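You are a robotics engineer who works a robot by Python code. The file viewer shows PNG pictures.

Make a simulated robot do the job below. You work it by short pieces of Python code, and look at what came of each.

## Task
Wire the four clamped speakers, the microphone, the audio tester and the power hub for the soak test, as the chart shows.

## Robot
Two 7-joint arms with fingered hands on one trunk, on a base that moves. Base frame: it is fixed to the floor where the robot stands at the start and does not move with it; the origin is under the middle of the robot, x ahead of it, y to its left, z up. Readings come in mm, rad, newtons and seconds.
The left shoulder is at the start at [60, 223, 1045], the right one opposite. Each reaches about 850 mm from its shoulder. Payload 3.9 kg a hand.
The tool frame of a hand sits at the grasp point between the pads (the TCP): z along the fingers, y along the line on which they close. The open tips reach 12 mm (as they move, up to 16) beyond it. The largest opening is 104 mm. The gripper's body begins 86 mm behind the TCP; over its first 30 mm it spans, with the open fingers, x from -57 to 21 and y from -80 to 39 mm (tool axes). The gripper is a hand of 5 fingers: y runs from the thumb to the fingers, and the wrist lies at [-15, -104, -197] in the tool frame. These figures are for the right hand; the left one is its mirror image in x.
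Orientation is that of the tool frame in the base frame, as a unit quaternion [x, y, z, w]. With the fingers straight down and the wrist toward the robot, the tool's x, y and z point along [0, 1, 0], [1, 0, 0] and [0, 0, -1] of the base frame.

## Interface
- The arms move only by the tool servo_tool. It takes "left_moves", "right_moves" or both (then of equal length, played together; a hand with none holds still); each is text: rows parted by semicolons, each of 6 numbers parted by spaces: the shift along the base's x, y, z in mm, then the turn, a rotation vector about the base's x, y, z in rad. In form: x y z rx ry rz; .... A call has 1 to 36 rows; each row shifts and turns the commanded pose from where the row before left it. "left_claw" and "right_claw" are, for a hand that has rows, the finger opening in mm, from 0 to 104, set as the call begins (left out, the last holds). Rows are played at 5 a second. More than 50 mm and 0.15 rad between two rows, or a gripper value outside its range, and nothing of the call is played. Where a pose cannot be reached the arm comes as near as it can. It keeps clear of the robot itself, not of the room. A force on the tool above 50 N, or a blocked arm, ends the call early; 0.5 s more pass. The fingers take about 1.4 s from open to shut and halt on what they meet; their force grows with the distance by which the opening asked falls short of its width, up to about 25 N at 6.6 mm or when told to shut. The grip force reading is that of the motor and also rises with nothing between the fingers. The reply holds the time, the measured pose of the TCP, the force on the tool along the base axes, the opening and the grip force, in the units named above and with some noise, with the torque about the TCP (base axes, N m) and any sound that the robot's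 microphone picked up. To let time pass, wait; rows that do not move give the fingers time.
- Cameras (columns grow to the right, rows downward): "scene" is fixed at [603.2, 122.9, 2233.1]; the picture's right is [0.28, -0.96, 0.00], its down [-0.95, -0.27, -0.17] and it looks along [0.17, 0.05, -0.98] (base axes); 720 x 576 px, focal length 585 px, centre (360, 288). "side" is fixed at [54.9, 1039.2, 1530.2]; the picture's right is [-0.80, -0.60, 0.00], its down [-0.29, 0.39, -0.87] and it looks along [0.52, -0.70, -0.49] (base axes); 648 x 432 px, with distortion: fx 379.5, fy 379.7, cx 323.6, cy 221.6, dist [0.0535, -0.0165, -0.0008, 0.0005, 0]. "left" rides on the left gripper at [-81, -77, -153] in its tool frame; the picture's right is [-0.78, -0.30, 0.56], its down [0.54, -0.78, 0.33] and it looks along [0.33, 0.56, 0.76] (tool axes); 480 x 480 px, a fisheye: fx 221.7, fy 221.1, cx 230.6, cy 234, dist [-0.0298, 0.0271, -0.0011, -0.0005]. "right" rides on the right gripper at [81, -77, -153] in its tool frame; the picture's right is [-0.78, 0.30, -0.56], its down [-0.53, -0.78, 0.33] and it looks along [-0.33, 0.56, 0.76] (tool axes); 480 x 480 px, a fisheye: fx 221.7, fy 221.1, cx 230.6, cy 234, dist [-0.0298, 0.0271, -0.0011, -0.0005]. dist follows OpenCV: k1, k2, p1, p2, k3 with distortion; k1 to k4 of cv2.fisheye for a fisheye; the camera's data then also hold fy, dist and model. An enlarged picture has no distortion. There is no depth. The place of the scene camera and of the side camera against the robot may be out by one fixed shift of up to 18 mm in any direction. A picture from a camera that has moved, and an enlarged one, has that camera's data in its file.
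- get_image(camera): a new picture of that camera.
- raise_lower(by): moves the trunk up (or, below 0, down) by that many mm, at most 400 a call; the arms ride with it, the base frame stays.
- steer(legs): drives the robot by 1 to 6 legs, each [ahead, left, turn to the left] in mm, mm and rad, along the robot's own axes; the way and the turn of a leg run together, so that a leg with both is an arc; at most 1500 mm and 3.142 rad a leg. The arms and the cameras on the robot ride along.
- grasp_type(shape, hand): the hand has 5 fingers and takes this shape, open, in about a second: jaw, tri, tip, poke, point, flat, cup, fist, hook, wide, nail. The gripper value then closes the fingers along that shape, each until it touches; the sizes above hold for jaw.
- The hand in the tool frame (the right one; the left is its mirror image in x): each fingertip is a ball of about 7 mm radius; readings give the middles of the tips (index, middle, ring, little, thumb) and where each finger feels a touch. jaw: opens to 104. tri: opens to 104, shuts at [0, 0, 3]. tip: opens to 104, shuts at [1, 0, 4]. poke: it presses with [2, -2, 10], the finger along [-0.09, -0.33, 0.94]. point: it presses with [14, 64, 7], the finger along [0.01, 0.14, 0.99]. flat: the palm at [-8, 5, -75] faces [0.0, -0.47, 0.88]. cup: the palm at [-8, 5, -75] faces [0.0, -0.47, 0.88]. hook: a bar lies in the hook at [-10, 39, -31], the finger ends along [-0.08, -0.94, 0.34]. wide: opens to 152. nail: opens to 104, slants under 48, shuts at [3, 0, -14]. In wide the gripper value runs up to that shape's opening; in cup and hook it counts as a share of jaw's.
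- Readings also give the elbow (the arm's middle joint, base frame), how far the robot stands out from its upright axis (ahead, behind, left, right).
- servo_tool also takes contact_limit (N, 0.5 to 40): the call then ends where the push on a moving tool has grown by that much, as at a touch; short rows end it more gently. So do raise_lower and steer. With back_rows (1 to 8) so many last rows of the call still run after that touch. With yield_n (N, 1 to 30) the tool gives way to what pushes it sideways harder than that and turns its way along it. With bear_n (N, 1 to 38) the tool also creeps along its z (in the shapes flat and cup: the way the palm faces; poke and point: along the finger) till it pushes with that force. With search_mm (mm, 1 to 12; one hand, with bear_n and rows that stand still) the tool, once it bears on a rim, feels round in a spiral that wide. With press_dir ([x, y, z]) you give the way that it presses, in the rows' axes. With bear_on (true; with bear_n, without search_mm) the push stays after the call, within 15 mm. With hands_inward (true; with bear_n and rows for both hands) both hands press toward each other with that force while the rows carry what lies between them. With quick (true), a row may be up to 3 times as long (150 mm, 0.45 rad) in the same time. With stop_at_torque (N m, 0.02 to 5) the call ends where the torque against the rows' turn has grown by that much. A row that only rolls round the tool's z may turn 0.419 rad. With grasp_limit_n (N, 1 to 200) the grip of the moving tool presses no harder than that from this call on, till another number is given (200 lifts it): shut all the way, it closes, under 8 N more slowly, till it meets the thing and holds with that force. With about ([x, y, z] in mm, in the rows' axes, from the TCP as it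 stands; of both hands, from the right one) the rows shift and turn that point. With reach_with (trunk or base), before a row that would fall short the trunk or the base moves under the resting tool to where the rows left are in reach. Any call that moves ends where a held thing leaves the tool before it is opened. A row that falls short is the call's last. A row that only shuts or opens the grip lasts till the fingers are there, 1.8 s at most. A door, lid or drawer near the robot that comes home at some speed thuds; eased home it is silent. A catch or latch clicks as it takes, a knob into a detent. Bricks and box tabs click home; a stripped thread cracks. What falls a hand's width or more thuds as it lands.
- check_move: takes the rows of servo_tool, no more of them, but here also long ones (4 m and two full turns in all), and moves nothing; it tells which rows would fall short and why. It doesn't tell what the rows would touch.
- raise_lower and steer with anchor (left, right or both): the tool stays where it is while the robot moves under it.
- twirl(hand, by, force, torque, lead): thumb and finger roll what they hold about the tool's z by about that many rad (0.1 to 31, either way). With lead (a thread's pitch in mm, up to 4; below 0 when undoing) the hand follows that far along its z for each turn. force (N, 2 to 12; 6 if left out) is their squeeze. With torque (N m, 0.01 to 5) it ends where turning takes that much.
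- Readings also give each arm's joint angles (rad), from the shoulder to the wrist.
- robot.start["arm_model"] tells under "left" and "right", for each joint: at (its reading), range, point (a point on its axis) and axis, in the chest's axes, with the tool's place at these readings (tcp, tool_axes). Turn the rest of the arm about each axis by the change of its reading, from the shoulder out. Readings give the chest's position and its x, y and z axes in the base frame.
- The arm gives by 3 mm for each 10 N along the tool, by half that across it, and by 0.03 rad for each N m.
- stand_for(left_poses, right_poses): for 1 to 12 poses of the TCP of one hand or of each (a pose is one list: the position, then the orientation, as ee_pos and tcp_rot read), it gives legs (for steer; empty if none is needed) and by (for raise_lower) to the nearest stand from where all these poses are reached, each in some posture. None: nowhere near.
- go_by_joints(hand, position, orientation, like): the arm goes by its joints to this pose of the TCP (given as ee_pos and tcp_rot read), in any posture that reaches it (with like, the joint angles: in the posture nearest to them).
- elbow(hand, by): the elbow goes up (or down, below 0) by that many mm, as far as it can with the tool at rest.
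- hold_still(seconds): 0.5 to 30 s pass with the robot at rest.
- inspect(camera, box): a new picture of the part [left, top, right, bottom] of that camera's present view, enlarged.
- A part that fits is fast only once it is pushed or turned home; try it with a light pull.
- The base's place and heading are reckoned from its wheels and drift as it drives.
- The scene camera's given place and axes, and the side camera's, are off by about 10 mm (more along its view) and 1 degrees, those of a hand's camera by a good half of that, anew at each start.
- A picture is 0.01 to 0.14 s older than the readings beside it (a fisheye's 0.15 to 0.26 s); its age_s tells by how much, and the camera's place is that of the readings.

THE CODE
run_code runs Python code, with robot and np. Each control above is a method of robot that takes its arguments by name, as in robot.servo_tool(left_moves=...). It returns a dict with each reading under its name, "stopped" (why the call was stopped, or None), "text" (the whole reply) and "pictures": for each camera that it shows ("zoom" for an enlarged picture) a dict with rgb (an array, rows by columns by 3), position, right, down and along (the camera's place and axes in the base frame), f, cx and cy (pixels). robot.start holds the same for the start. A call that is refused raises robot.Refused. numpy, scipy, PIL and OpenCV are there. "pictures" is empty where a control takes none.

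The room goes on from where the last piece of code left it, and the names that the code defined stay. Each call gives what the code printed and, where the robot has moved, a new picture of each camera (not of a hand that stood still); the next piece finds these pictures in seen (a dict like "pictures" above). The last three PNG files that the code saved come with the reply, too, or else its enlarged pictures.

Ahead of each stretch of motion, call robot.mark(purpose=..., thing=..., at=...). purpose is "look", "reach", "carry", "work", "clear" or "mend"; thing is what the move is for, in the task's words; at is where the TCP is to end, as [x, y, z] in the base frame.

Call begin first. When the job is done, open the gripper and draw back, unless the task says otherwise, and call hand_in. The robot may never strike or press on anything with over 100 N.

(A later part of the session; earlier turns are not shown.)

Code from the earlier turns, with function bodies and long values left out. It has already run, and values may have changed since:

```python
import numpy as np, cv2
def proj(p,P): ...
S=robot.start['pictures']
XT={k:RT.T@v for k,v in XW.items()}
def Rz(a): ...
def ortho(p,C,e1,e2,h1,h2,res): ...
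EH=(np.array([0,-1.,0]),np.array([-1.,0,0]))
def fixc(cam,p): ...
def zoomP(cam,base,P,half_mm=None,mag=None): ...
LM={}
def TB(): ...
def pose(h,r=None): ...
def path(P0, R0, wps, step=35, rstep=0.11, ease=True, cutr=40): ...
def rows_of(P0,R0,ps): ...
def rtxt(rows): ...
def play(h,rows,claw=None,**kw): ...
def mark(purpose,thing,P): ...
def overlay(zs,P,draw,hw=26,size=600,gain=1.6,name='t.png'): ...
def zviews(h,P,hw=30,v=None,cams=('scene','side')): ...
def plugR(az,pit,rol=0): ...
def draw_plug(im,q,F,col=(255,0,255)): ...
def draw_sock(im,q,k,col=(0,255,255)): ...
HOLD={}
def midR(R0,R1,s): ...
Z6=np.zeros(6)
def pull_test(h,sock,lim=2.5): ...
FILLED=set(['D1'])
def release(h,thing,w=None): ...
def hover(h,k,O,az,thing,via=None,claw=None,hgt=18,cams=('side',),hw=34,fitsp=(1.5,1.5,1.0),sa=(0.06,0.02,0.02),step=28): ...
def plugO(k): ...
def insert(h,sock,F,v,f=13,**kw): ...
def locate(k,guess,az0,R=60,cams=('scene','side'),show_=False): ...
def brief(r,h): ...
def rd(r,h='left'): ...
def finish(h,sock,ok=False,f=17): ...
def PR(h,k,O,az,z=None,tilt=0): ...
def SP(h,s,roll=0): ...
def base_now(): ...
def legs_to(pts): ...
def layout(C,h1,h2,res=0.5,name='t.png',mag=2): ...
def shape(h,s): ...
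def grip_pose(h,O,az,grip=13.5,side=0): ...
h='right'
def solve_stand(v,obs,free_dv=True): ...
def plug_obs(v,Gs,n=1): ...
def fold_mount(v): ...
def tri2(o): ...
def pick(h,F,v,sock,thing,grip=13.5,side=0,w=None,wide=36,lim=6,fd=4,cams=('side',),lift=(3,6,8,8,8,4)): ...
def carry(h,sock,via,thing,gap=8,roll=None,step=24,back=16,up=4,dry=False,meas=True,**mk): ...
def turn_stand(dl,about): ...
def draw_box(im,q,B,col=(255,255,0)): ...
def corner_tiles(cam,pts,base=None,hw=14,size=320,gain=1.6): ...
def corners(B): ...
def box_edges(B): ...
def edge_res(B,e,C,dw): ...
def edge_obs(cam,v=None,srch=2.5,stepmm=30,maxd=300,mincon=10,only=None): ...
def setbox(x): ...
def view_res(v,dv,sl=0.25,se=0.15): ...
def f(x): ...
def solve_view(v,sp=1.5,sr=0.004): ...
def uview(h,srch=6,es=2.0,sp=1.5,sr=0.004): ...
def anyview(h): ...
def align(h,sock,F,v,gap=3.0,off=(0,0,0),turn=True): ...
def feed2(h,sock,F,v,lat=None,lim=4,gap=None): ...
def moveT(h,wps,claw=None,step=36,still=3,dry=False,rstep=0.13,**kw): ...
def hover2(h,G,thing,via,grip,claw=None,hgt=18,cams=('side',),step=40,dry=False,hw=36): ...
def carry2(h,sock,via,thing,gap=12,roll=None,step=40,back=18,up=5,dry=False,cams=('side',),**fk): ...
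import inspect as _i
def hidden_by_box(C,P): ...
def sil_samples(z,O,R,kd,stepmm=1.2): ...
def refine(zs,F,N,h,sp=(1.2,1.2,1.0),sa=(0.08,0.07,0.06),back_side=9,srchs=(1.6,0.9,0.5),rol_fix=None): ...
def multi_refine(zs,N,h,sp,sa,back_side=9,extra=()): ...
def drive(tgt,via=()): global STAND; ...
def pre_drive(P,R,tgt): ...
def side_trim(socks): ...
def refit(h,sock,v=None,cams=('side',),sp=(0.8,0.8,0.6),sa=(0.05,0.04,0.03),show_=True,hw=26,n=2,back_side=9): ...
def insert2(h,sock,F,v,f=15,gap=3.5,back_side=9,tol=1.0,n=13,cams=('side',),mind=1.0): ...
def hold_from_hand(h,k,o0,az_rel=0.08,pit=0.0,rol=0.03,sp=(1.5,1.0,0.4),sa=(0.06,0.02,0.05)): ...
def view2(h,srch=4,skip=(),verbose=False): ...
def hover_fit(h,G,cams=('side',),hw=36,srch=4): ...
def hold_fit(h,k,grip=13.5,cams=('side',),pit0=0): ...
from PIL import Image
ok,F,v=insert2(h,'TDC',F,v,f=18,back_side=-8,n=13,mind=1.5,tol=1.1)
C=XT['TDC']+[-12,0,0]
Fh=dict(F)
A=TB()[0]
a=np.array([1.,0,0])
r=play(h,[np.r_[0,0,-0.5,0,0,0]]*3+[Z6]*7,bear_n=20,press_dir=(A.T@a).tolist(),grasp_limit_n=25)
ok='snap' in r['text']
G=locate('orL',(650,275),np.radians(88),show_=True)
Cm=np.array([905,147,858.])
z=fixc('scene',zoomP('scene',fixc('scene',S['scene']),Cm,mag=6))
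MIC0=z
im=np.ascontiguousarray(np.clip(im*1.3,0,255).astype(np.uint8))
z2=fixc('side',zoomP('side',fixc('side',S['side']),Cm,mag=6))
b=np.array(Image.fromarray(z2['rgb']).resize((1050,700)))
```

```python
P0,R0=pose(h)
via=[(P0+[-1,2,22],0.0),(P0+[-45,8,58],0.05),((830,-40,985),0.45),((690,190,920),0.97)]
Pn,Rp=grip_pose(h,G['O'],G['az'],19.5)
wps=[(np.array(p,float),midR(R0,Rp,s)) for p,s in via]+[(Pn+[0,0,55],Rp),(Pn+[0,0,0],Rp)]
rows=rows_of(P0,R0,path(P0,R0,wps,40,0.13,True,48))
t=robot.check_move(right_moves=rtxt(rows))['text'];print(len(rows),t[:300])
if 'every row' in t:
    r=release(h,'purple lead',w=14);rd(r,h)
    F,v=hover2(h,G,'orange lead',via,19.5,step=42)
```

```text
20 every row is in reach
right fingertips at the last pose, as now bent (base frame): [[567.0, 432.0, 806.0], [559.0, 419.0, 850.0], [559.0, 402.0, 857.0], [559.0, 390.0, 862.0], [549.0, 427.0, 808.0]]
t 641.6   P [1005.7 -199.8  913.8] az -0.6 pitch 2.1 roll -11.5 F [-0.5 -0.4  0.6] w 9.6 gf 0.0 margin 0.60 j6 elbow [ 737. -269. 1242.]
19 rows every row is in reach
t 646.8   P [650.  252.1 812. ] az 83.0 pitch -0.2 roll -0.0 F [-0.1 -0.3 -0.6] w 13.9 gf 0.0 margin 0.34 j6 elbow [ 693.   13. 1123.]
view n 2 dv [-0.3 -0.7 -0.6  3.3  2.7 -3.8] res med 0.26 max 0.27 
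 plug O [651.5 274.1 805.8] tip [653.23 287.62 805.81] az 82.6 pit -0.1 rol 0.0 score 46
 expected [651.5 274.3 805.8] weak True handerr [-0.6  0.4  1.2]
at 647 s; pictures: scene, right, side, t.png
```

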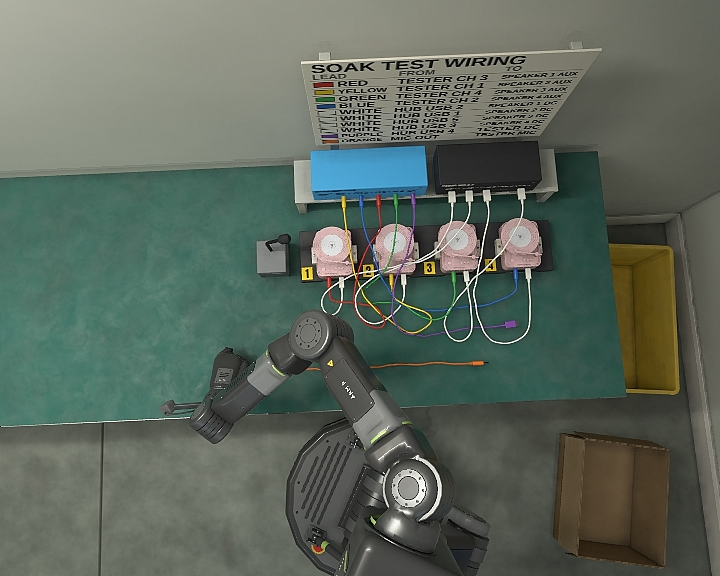

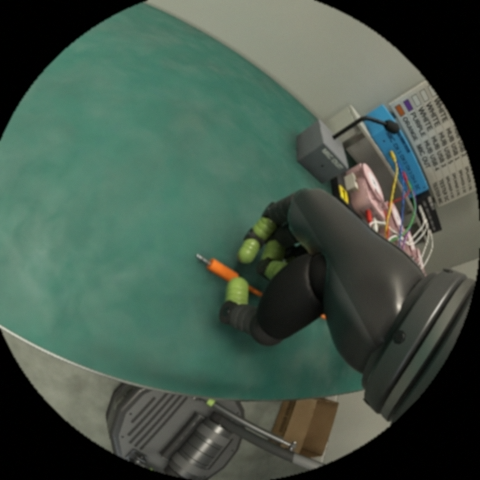

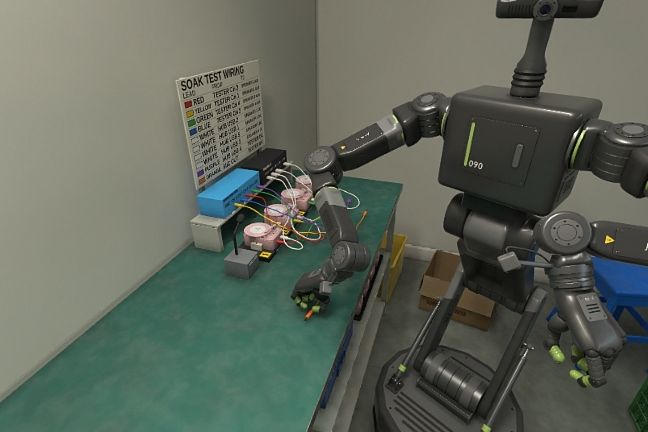

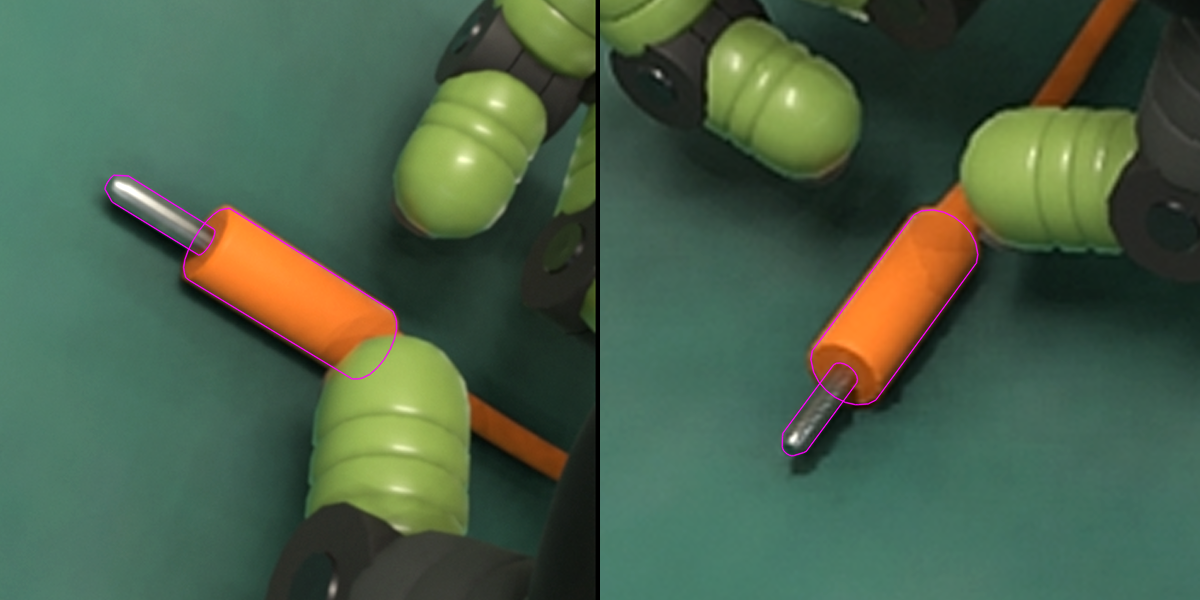

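```python
out=pick(h,F,v,'MO','orange lead',grip=19.5,w=13.9,lim=6)
print(out is not None, HOLD[h])
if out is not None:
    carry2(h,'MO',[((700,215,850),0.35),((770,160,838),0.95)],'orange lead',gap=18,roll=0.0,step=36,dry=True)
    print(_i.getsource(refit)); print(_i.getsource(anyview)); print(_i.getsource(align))
```

```text
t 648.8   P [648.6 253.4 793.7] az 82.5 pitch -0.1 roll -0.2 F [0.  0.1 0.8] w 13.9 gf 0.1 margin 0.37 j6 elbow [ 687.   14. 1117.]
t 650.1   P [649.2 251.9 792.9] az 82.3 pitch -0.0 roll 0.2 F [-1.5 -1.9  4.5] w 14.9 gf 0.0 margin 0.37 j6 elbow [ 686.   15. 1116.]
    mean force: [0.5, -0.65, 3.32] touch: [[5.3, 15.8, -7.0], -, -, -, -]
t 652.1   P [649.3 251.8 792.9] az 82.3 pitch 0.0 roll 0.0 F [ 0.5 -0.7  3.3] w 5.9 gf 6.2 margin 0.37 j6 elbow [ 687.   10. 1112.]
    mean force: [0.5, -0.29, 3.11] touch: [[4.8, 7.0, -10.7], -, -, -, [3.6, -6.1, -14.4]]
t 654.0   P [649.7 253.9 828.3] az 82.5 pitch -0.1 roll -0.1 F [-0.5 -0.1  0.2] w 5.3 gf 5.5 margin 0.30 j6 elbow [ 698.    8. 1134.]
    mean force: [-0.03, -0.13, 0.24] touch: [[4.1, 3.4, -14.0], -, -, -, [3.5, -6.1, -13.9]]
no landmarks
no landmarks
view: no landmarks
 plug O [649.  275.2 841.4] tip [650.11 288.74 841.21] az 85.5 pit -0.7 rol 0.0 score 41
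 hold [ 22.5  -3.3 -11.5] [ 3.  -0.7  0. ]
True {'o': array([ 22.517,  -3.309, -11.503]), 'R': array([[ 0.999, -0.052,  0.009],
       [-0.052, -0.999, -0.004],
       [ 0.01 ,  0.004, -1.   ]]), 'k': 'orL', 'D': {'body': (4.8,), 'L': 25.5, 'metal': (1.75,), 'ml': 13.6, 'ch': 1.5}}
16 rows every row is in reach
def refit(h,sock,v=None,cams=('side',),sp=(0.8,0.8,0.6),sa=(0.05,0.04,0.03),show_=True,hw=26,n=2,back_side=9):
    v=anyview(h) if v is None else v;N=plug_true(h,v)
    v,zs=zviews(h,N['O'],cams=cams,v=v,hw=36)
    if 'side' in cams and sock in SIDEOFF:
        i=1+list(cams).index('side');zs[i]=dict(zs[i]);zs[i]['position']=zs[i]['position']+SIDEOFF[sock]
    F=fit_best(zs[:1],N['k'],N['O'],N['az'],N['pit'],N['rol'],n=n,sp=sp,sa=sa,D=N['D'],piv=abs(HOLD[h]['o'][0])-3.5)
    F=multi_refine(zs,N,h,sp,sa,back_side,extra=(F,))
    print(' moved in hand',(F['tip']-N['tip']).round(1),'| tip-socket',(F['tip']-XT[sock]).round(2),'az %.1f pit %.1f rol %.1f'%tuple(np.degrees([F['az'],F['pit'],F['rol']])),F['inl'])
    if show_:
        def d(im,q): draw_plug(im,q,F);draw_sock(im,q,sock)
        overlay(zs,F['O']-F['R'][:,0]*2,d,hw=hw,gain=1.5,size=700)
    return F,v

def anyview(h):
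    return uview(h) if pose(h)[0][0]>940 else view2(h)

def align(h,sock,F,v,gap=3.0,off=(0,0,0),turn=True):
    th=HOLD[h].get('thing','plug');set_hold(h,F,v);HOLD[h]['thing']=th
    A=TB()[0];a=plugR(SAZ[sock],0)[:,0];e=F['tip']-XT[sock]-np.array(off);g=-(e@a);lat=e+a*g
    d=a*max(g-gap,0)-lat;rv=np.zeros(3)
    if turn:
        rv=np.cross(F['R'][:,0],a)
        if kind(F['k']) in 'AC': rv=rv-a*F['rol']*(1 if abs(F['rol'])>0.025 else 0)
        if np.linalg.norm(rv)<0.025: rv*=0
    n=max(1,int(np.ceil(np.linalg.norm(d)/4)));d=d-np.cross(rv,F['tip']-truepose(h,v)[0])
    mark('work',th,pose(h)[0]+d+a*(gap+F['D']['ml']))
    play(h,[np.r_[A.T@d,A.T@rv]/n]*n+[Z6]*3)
at 654 s; pictures: scene, right, side, t.png
```

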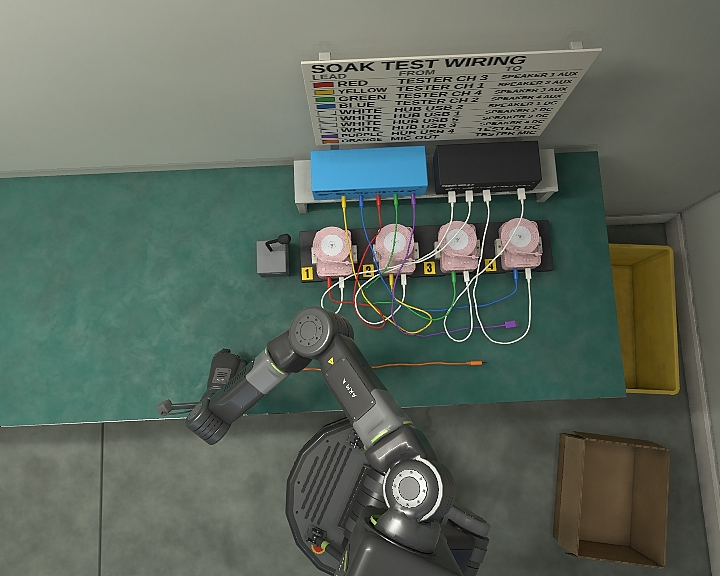

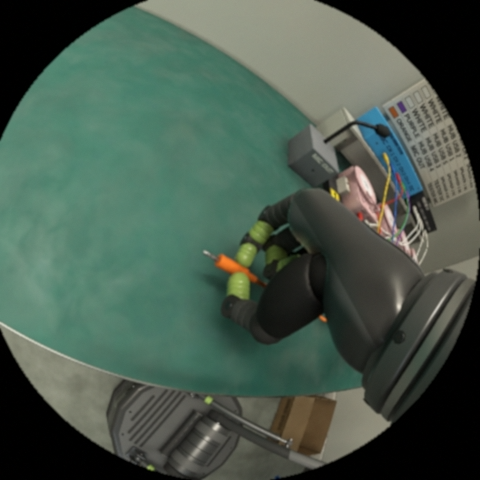

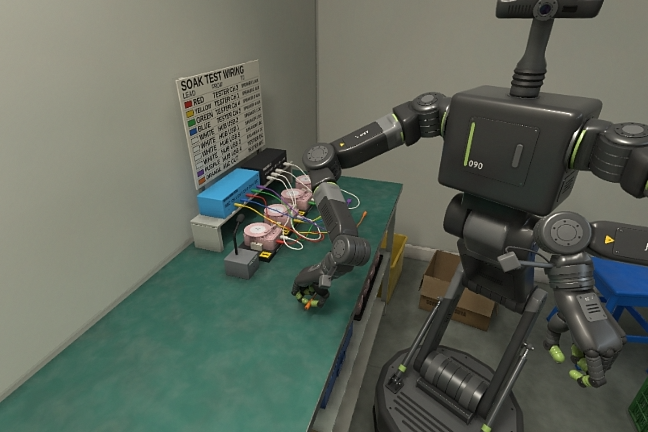

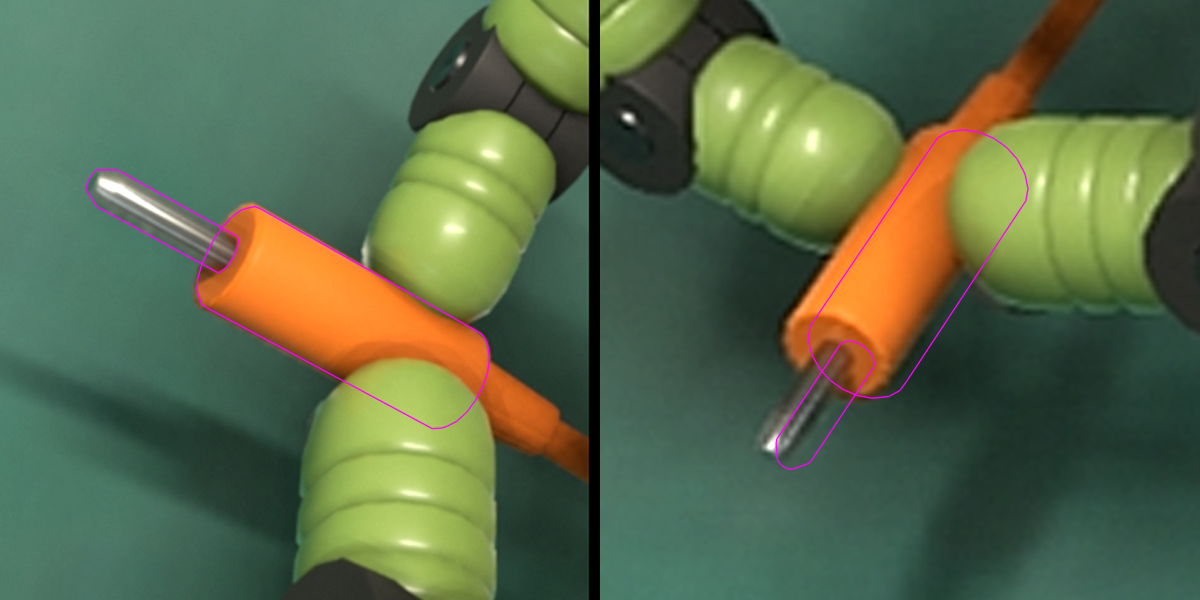

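```python
F,v=carry2(h,'MO',[((700,215,850),0.35),((770,160,838),0.95)],'orange lead',gap=18,roll=0.0,step=36,back_side=-6,sa=(0.08,0.06,0.01),sp=(1.0,1.0,0.7))
```

```text
16 rows every row is in reach
t 658.8   P [820.6 141.1 816.2] az -2.8 pitch 0.9 roll -0.0 F [ 0.1 -0.1  0.4] w 5.7 gf 6.2 margin 0.23 j6 elbow [ 716.  -18. 1145.]
    mean force: [0.18, 0.01, -0.23] touch: [[2.0, 3.1, -11.9], -, -, -, [2.9, -6.4, -13.6]]
view n 5 dv [ 0.8 -0.6 -1.9  7.7  1.9 -4.8] res med 0.16 max 0.41 
 handerr [ 0.5 -1.   2.6]
  q [(24.4, [0.0, 0.0, 0.0]), (24.1, [0.0, -0.0, -0.1]), (23.9, [0.0, -0.0, -0.1]), (23.8, [0.0, -0.0, -0.0])]
 moved in hand [ 1.  -0.6  0.3] | tip-socket [-15.05  -1.53   0.33] az -2.9 pit -2.2 rol -0.3 [(64, 65), (3, 4)]
at 659 s; pictures: scene, right, side, t.png
```

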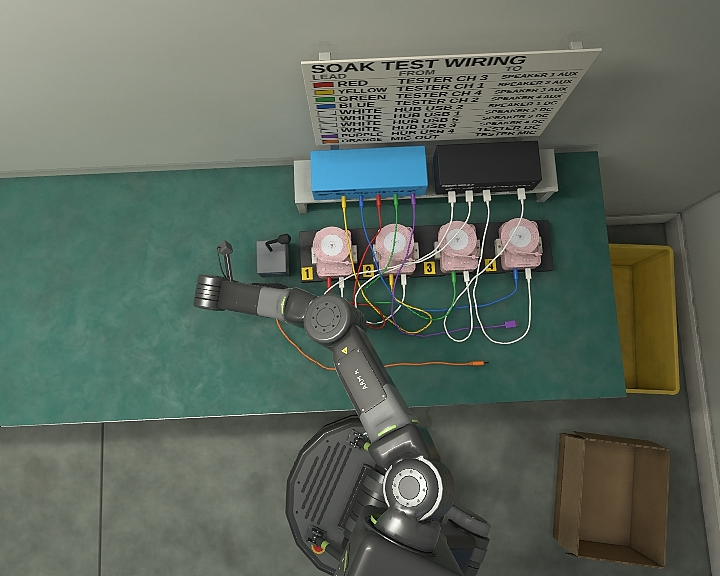

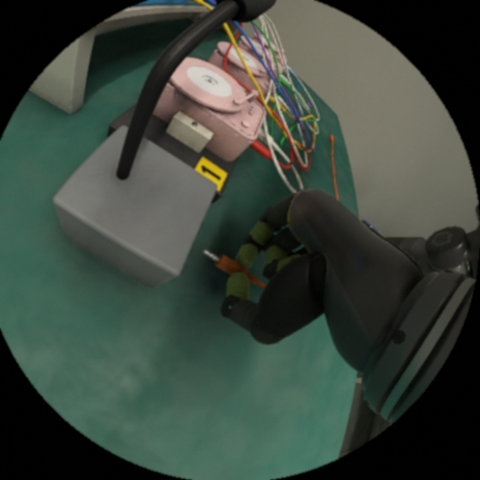

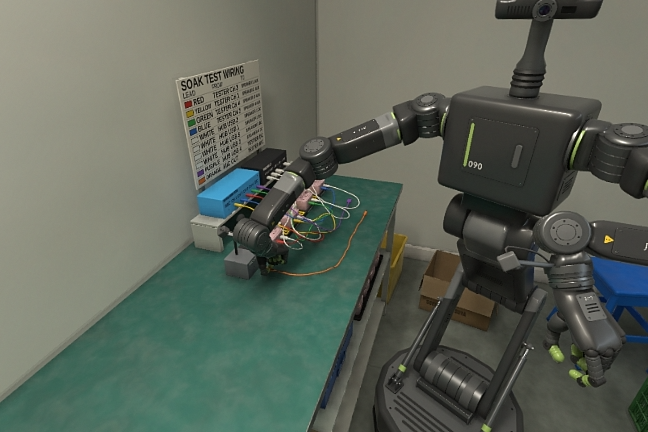

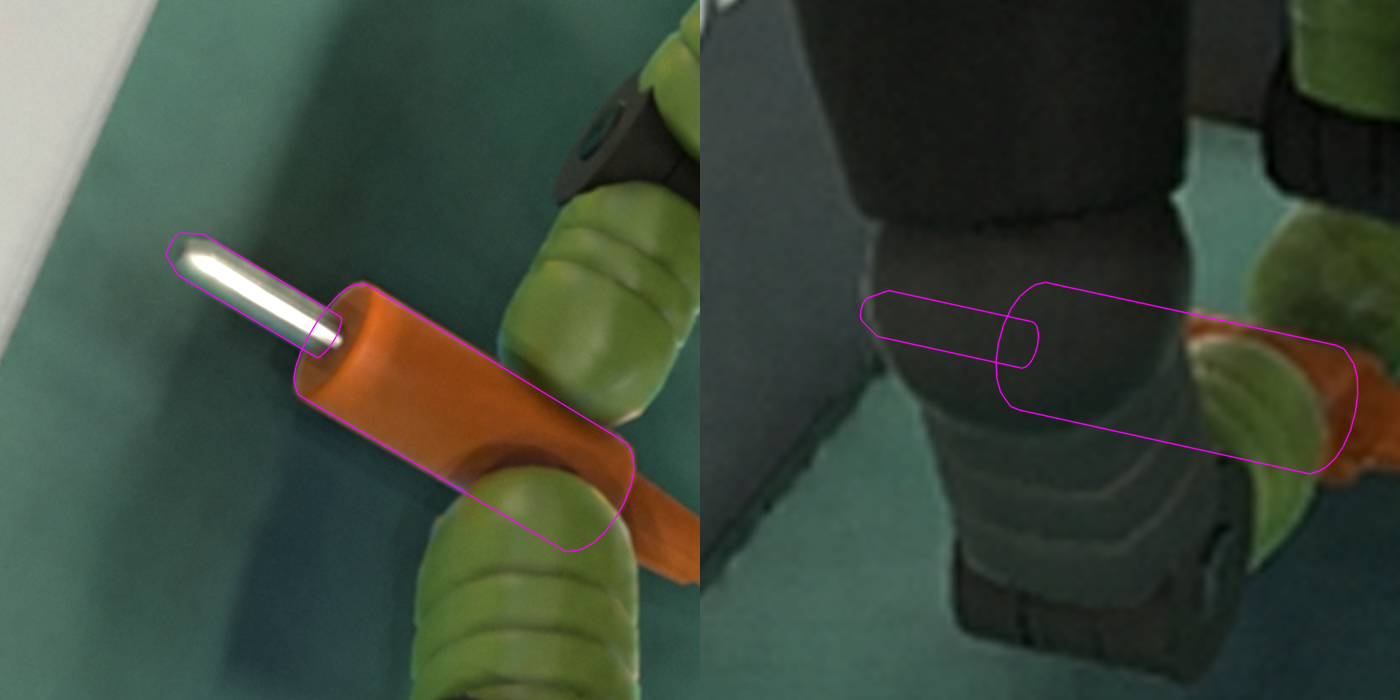

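```python
import inspect
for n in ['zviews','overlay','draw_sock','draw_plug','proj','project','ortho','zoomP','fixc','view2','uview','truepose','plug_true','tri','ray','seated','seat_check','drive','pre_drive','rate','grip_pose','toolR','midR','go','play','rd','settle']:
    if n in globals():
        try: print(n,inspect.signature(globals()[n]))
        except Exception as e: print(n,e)
print(v.keys())
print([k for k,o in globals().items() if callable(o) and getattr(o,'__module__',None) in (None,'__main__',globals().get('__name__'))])
```

```text
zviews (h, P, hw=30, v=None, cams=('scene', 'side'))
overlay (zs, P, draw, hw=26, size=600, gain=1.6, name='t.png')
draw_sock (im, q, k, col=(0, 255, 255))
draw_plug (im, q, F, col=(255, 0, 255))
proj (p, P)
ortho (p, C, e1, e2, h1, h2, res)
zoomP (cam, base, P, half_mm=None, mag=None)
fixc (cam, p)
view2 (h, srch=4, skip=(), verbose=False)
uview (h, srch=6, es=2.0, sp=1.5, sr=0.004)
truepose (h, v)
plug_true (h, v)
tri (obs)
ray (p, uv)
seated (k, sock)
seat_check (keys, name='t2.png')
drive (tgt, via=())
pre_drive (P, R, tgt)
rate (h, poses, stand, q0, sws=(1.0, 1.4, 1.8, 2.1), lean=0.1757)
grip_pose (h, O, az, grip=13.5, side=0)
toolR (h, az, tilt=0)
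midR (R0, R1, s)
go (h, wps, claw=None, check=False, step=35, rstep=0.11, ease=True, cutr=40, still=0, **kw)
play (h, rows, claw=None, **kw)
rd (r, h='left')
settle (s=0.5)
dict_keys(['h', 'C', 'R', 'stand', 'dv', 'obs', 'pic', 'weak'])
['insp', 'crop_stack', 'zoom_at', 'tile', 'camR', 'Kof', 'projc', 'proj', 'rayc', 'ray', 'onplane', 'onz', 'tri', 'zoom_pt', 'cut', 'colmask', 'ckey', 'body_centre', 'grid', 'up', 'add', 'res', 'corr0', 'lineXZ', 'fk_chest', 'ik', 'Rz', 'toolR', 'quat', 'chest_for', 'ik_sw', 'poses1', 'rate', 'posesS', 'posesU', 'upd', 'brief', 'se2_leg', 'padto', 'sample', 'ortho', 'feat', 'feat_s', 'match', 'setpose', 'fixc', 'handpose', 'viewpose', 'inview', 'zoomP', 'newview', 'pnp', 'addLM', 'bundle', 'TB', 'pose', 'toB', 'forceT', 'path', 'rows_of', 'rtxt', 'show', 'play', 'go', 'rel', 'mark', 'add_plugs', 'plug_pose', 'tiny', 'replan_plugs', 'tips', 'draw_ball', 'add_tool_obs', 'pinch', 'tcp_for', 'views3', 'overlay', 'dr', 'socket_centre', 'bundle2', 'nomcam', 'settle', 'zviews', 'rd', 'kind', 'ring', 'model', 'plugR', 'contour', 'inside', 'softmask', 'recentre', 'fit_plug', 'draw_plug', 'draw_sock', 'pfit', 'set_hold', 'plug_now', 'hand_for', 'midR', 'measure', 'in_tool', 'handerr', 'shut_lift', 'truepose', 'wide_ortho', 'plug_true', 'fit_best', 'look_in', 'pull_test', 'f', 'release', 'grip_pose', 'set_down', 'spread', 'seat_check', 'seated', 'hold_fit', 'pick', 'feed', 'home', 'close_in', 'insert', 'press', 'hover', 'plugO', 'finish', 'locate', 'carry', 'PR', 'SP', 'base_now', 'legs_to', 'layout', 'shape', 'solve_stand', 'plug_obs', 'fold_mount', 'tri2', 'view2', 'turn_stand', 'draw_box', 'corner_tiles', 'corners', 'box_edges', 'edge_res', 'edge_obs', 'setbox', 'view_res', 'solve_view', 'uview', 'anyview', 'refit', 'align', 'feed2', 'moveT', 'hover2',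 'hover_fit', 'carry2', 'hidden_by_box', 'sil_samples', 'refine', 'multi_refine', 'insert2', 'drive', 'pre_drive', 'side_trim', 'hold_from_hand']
at 659 s; pictures: none, as the robot has not moved
```

```python
MB=dict(x=(874.3,954.3),y=(107.9,177.9),z=(800.5,858.0))
def mic_edges(im,q,col=(0,255,255)):
    x,y,zz=MB['x'],MB['y'],MB['z']
    cs=np.array([[a,b,c] for a in x for b in y for c in zz])
    for i in range(8):
        for j in range(i+1,8):
            if (cs[i]!=cs[j]).sum()==1:
                pts=np.array([q(cs[i]+(cs[j]-cs[i])*s) for s in np.linspace(0,1,8)]).reshape(-1,2)
                cv2.polylines(im,[np.round(pts*16).astype(np.int32)],False,col,1,cv2.LINE_AA,4)
    draw_sock(im,q,'MO',(255,255,0));draw_plug(im,q,F)
Cq=np.array([885,143,845.])
v_,zs=zviews(h,Cq,hw=75,v=v,cams=('side','scene'))
try:
    overlay(zs[:2],Cq,mic_edges,hw=62,gain=1.5,size=850)
except Exception as e:
    import traceback;traceback.print_exc()
```

```text
Traceback (most recent call last):
  File "code193", line 15, in <module>
    overlay(zs[:2],Cq,mic_edges,hw=62,gain=1.5,size=850)
    ~~~~~~~^^^^^^^^^^^^^^^^^^^^^^^^^^^^^^^^^^^^^^^^^^^^^
  File "code38", line 11, in overlay
    if draw: draw(im,q)
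             ~~~~^^^^^^
  File "code193", line 9, in mic_edges
    pts=np.array([q(cs[i]+(cs[j]-cs[i])*s) for s in np.linspace(0,1,8)]).reshape(-1,2)
                  ~^^^^^^^^^^^^^^^^^^^^^^^
TypeError: 'dict' object is not callable
at 659 s; pictures: 3502_zoom.png, 3503_zoom.png, 3504_zoom.png
```

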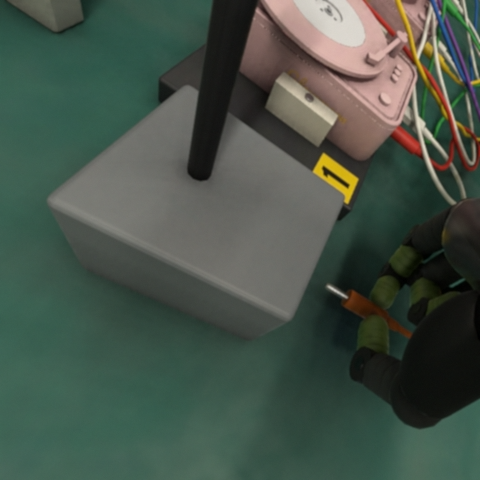

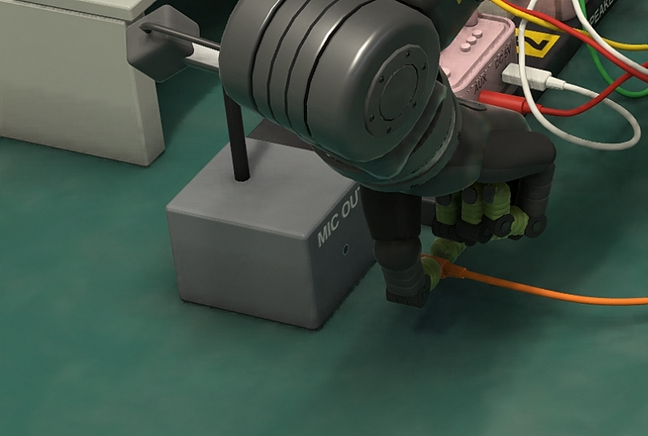

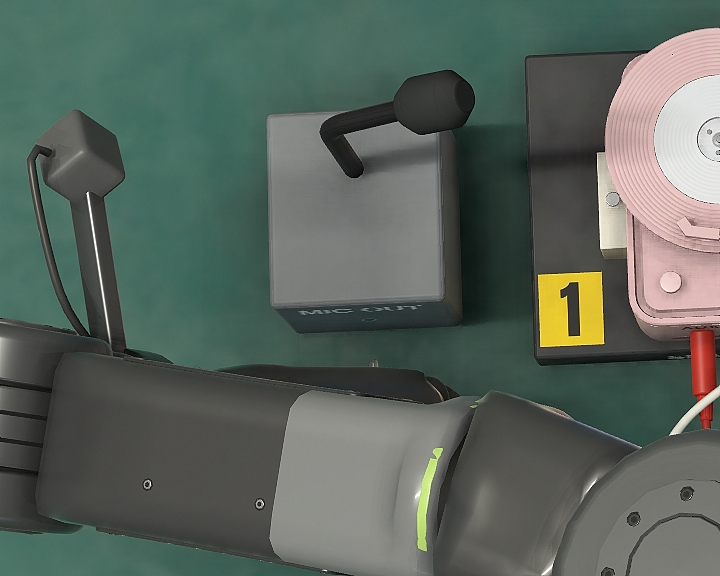

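```python
def mic_edges(im,q,col=(0,255,255)):
    x,y,zz=MB['x'],MB['y'],MB['z']
    cs=np.array([[a,b,c] for a in x for b in y for c in zz])
    for i in range(8):
        for j in range(i+1,8):
            if (cs[i]!=cs[j]).sum()==1:
                pts=np.array([proj(q,cs[i]+(cs[j]-cs[i])*s) for s in np.linspace(0,1,8)]).reshape(-1,2)
                cv2.polylines(im,[np.round(pts*16).astype(np.int32)],False,col,1,cv2.LINE_AA,4)
    draw_sock(im,q,'MO',(255,255,0));draw_plug(im,q,F)
overlay(zs[:2],np.array([895,143,845.]),mic_edges,hw=66,gain=1.5,size=850,name='t2.png')
Cq=XT['MO']+[-10,0,0]
v_,zs2=zviews(h,Cq,hw=30,v=v,cams=('side','scene'))
def d_(im,q): draw_sock(im,q,'MO',(255,255,0));draw_plug(im,q,F)
overlay(zs2[1:],Cq,d_,hw=20,gain=2.0,size=700,name='t.png')
```

```text
at 659 s; pictures: t2.png, t.png
```

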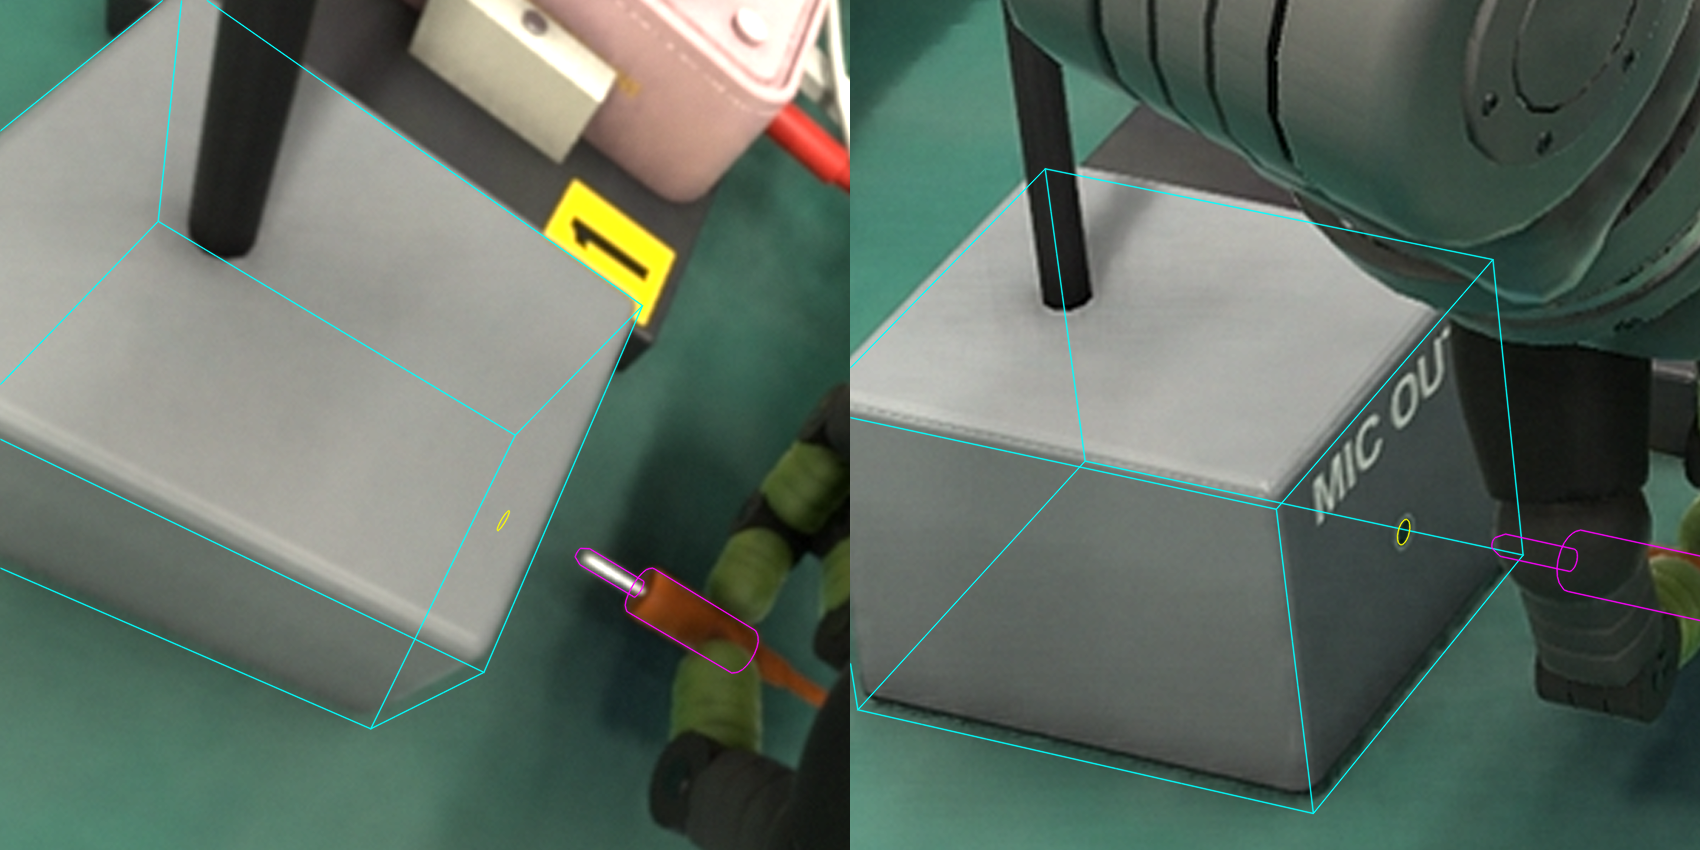

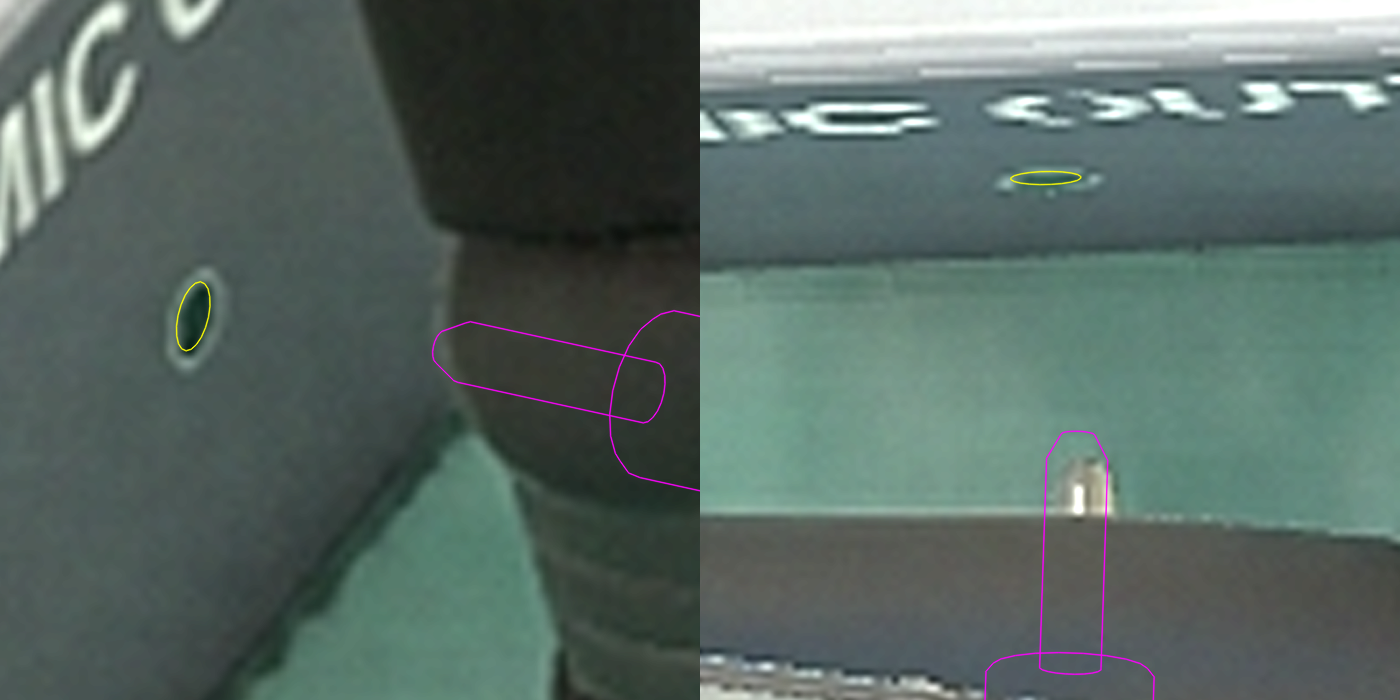

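```python
align(h,'MO',F,v,gap=3.0,off=(0,0.4,0.4))
F,v=refit(h,'MO',sp=(0.6,0.6,0.6),sa=(0.03,0.03,0.04),back_side=-8)
Image.open('t.png').save('t2.png')
Cq=XT['MO']+[-6,0,0]
v_,zs2=zviews(h,Cq,hw=30,v=v,cams=('side','scene'))
overlay(zs2[1:],Cq,d_,hw=16,gain=2.0,size=700,name='t.png')
```

```text
t 660.3   P [832.  140.5 816.6] az -0.1 pitch 2.8 roll 0.2 F [-0.2 -0.   0. ] w 5.7 gf 6.0 margin 0.25 j6 elbow [ 715.  -16. 1142.]
view n 5 dv [ 0.2 -0.5 -1.5  5.3  0.2 -6.1] res med 0.15 max 0.35 
  q [(26.0, [0.0, 0.0, 0.0]), (25.8, [0.2, 0.4, 0.8]), (25.6, [0.1, 0.2, 0.5]), (25.6, [0.3, 0.6, 1.1])]
 moved in hand [ 0.  -0.1 -0.2] | tip-socket [-4.11  0.39  0.65] az -0.4 pit -1.1 rol -0.7 [(60, 60), (4, 5)]
at 660 s; pictures: scene, right, side, t2.png, t.png
```

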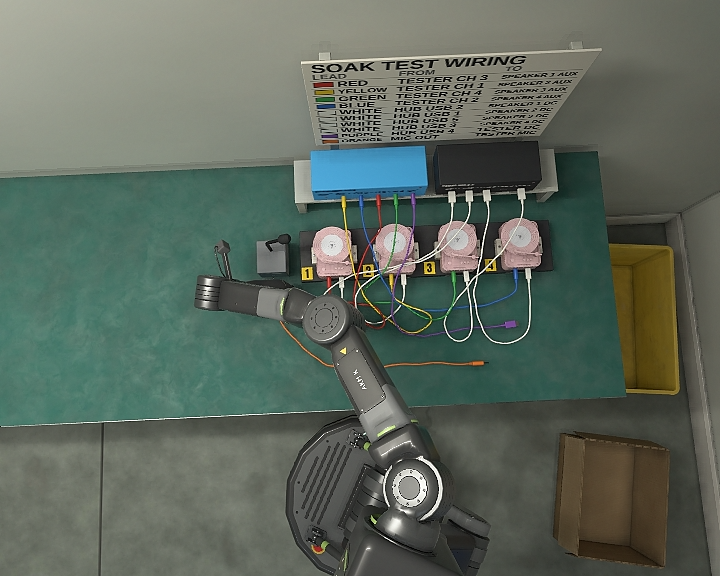

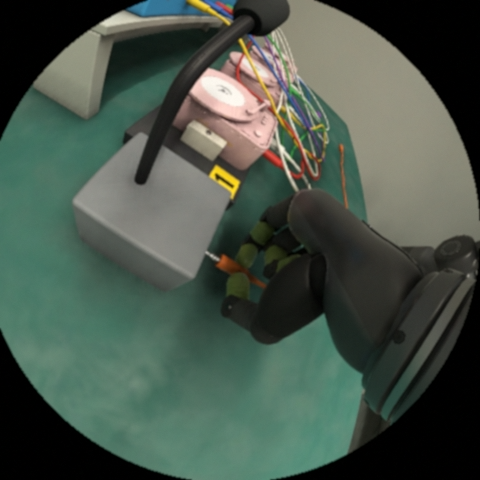

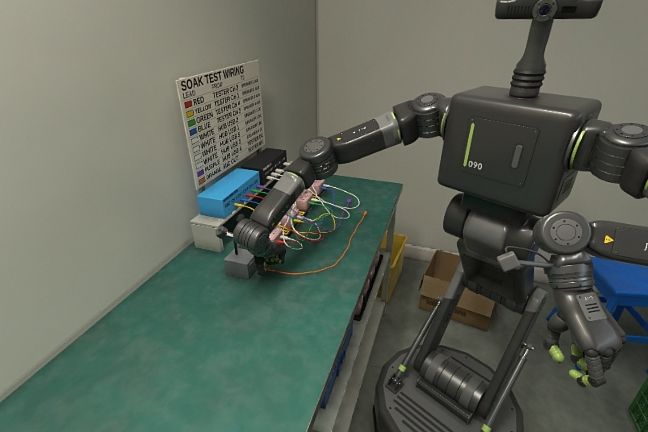

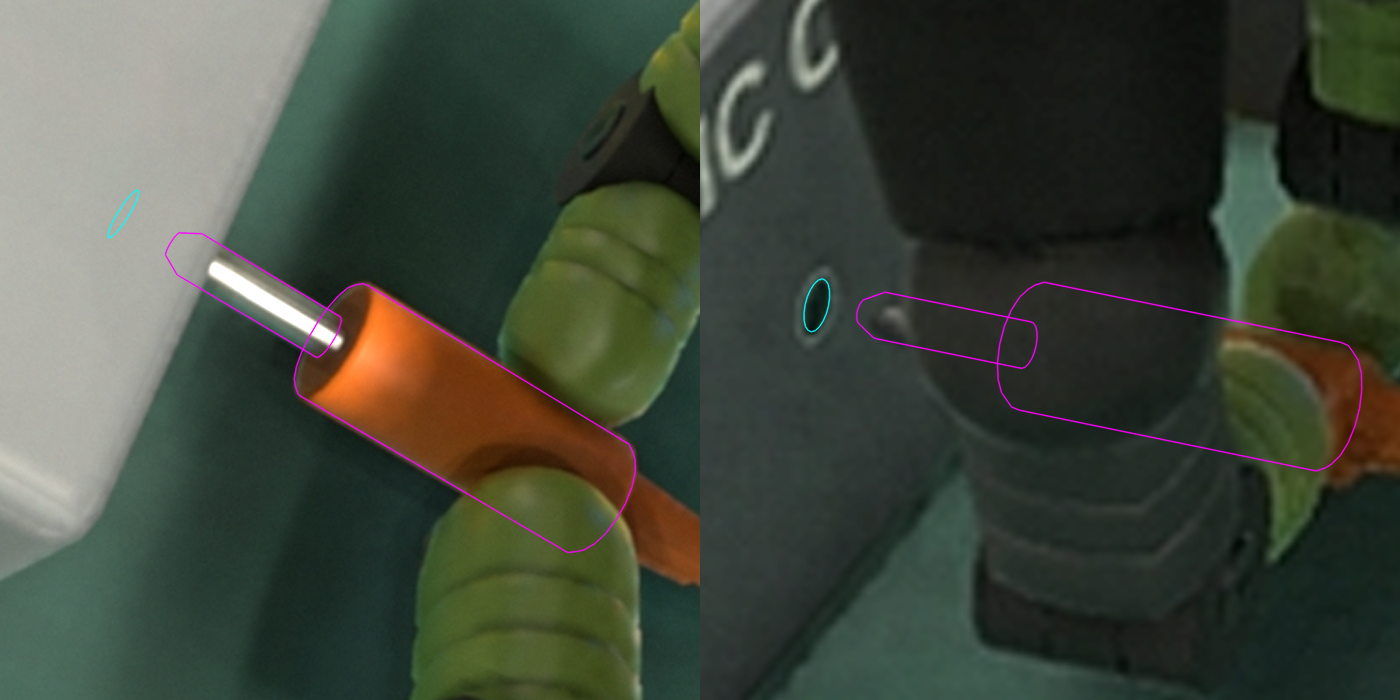

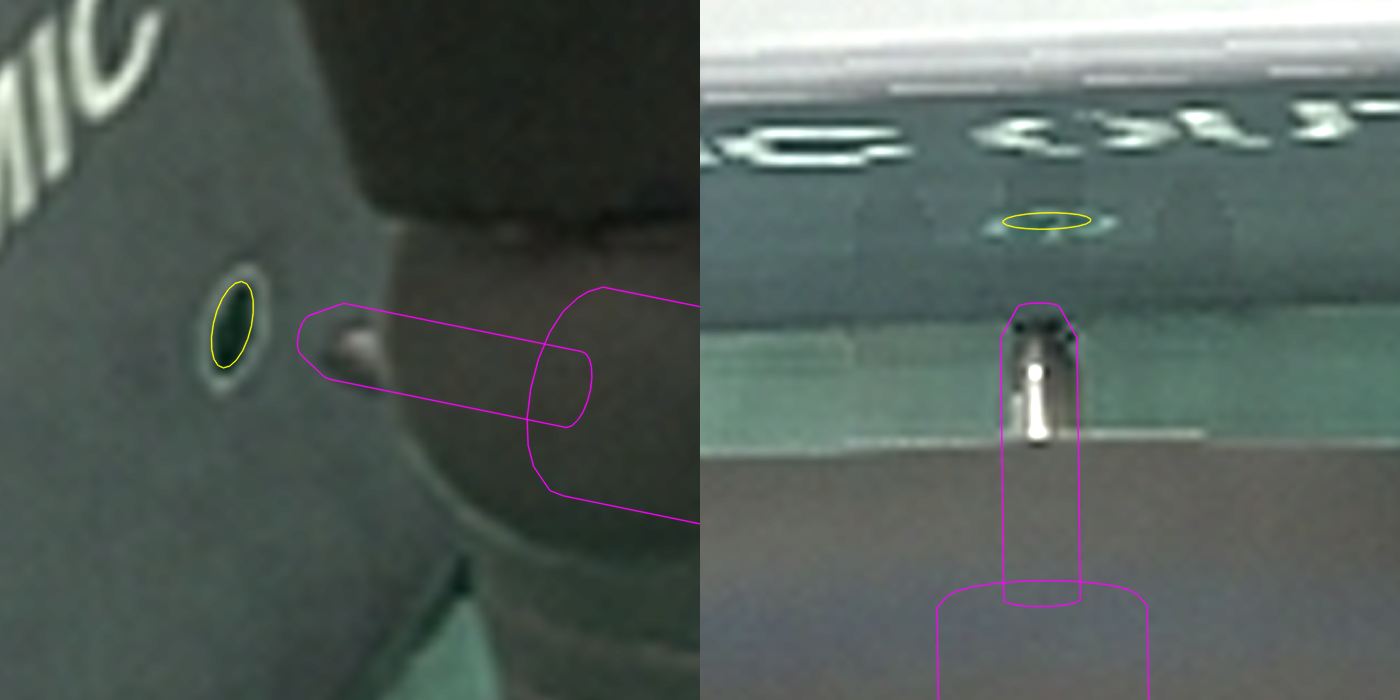

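```python
dep,sn=feed2(h,'MO',F,v,lat=(0,0.3,0.1),gap=4.7)
def micshift():
    z=fixc('scene',zoomP('scene',fixc('scene',S['scene']),Cm,mag=6))
    a_,_=ortho(MIC0,Cm+[25,0,0],*EH,45,35,0.2);b_,_=ortho(z,Cm+[25,0,0],*EH,45,35,0.2)
    g=lambda x:cv2.GaussianBlur(x.astype(np.float32).mean(2),(0,0),1.5)
    s,_=cv2.phaseCorrelate(g(a_),g(b_),cv2.createHanningWindow(a_.shape[1::-1],cv2.CV_32F));return np.round(np.array(s)*0.2,2)
print('mic shift',micshift())
if dep>4:
    A=TB()[0];a=np.array([1.,0,0])
    r=play(h,[Z6]*3+[np.r_[A.T@a*1.5,0,0,0]]*9+[Z6]*2,grasp_limit_n=25,contact_limit=20);rd(r,h)
    print('to home %.1f'%(HOLD[h]['home']-pose(h)[0]@a),'mic shift',micshift())
```

```text
t 663.6 stopped in row 14 (right hand): the force on the tool change  P [846.2 140.4 815.8] az -0.2 pitch 2.8 roll 0.0 F [-0.1  0.2 -0.6] w 5.7 gf 6.3 margin 0.26 j6 elbow [ 716.  -10. 1142.]
    touch: [[1.7, 3.1, -10.3], -, -, -, [2.4, -6.1, -12.6]]
depth by hand 9.4
mic shift [0. 0.]
t 666.6   P [852.  140.7 816.3] az -0.1 pitch 2.6 roll 0.3 F [-13.2  -1.    0.5] w 3.7 gf 25.6 margin 0.27 j6 elbow [ 710.   -3. 1141.]
    mean force: [-11.92, -4.7, 0.47] touch: [[1.7, 5.0, -10.7], -, -, -, [-0.4, -3.7, -13.5]]
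to home -1.7 mic shift [0. 0.]
at 667 s; pictures: scene, right, side, 3531_zoom.png, 3533_zoom.png
```

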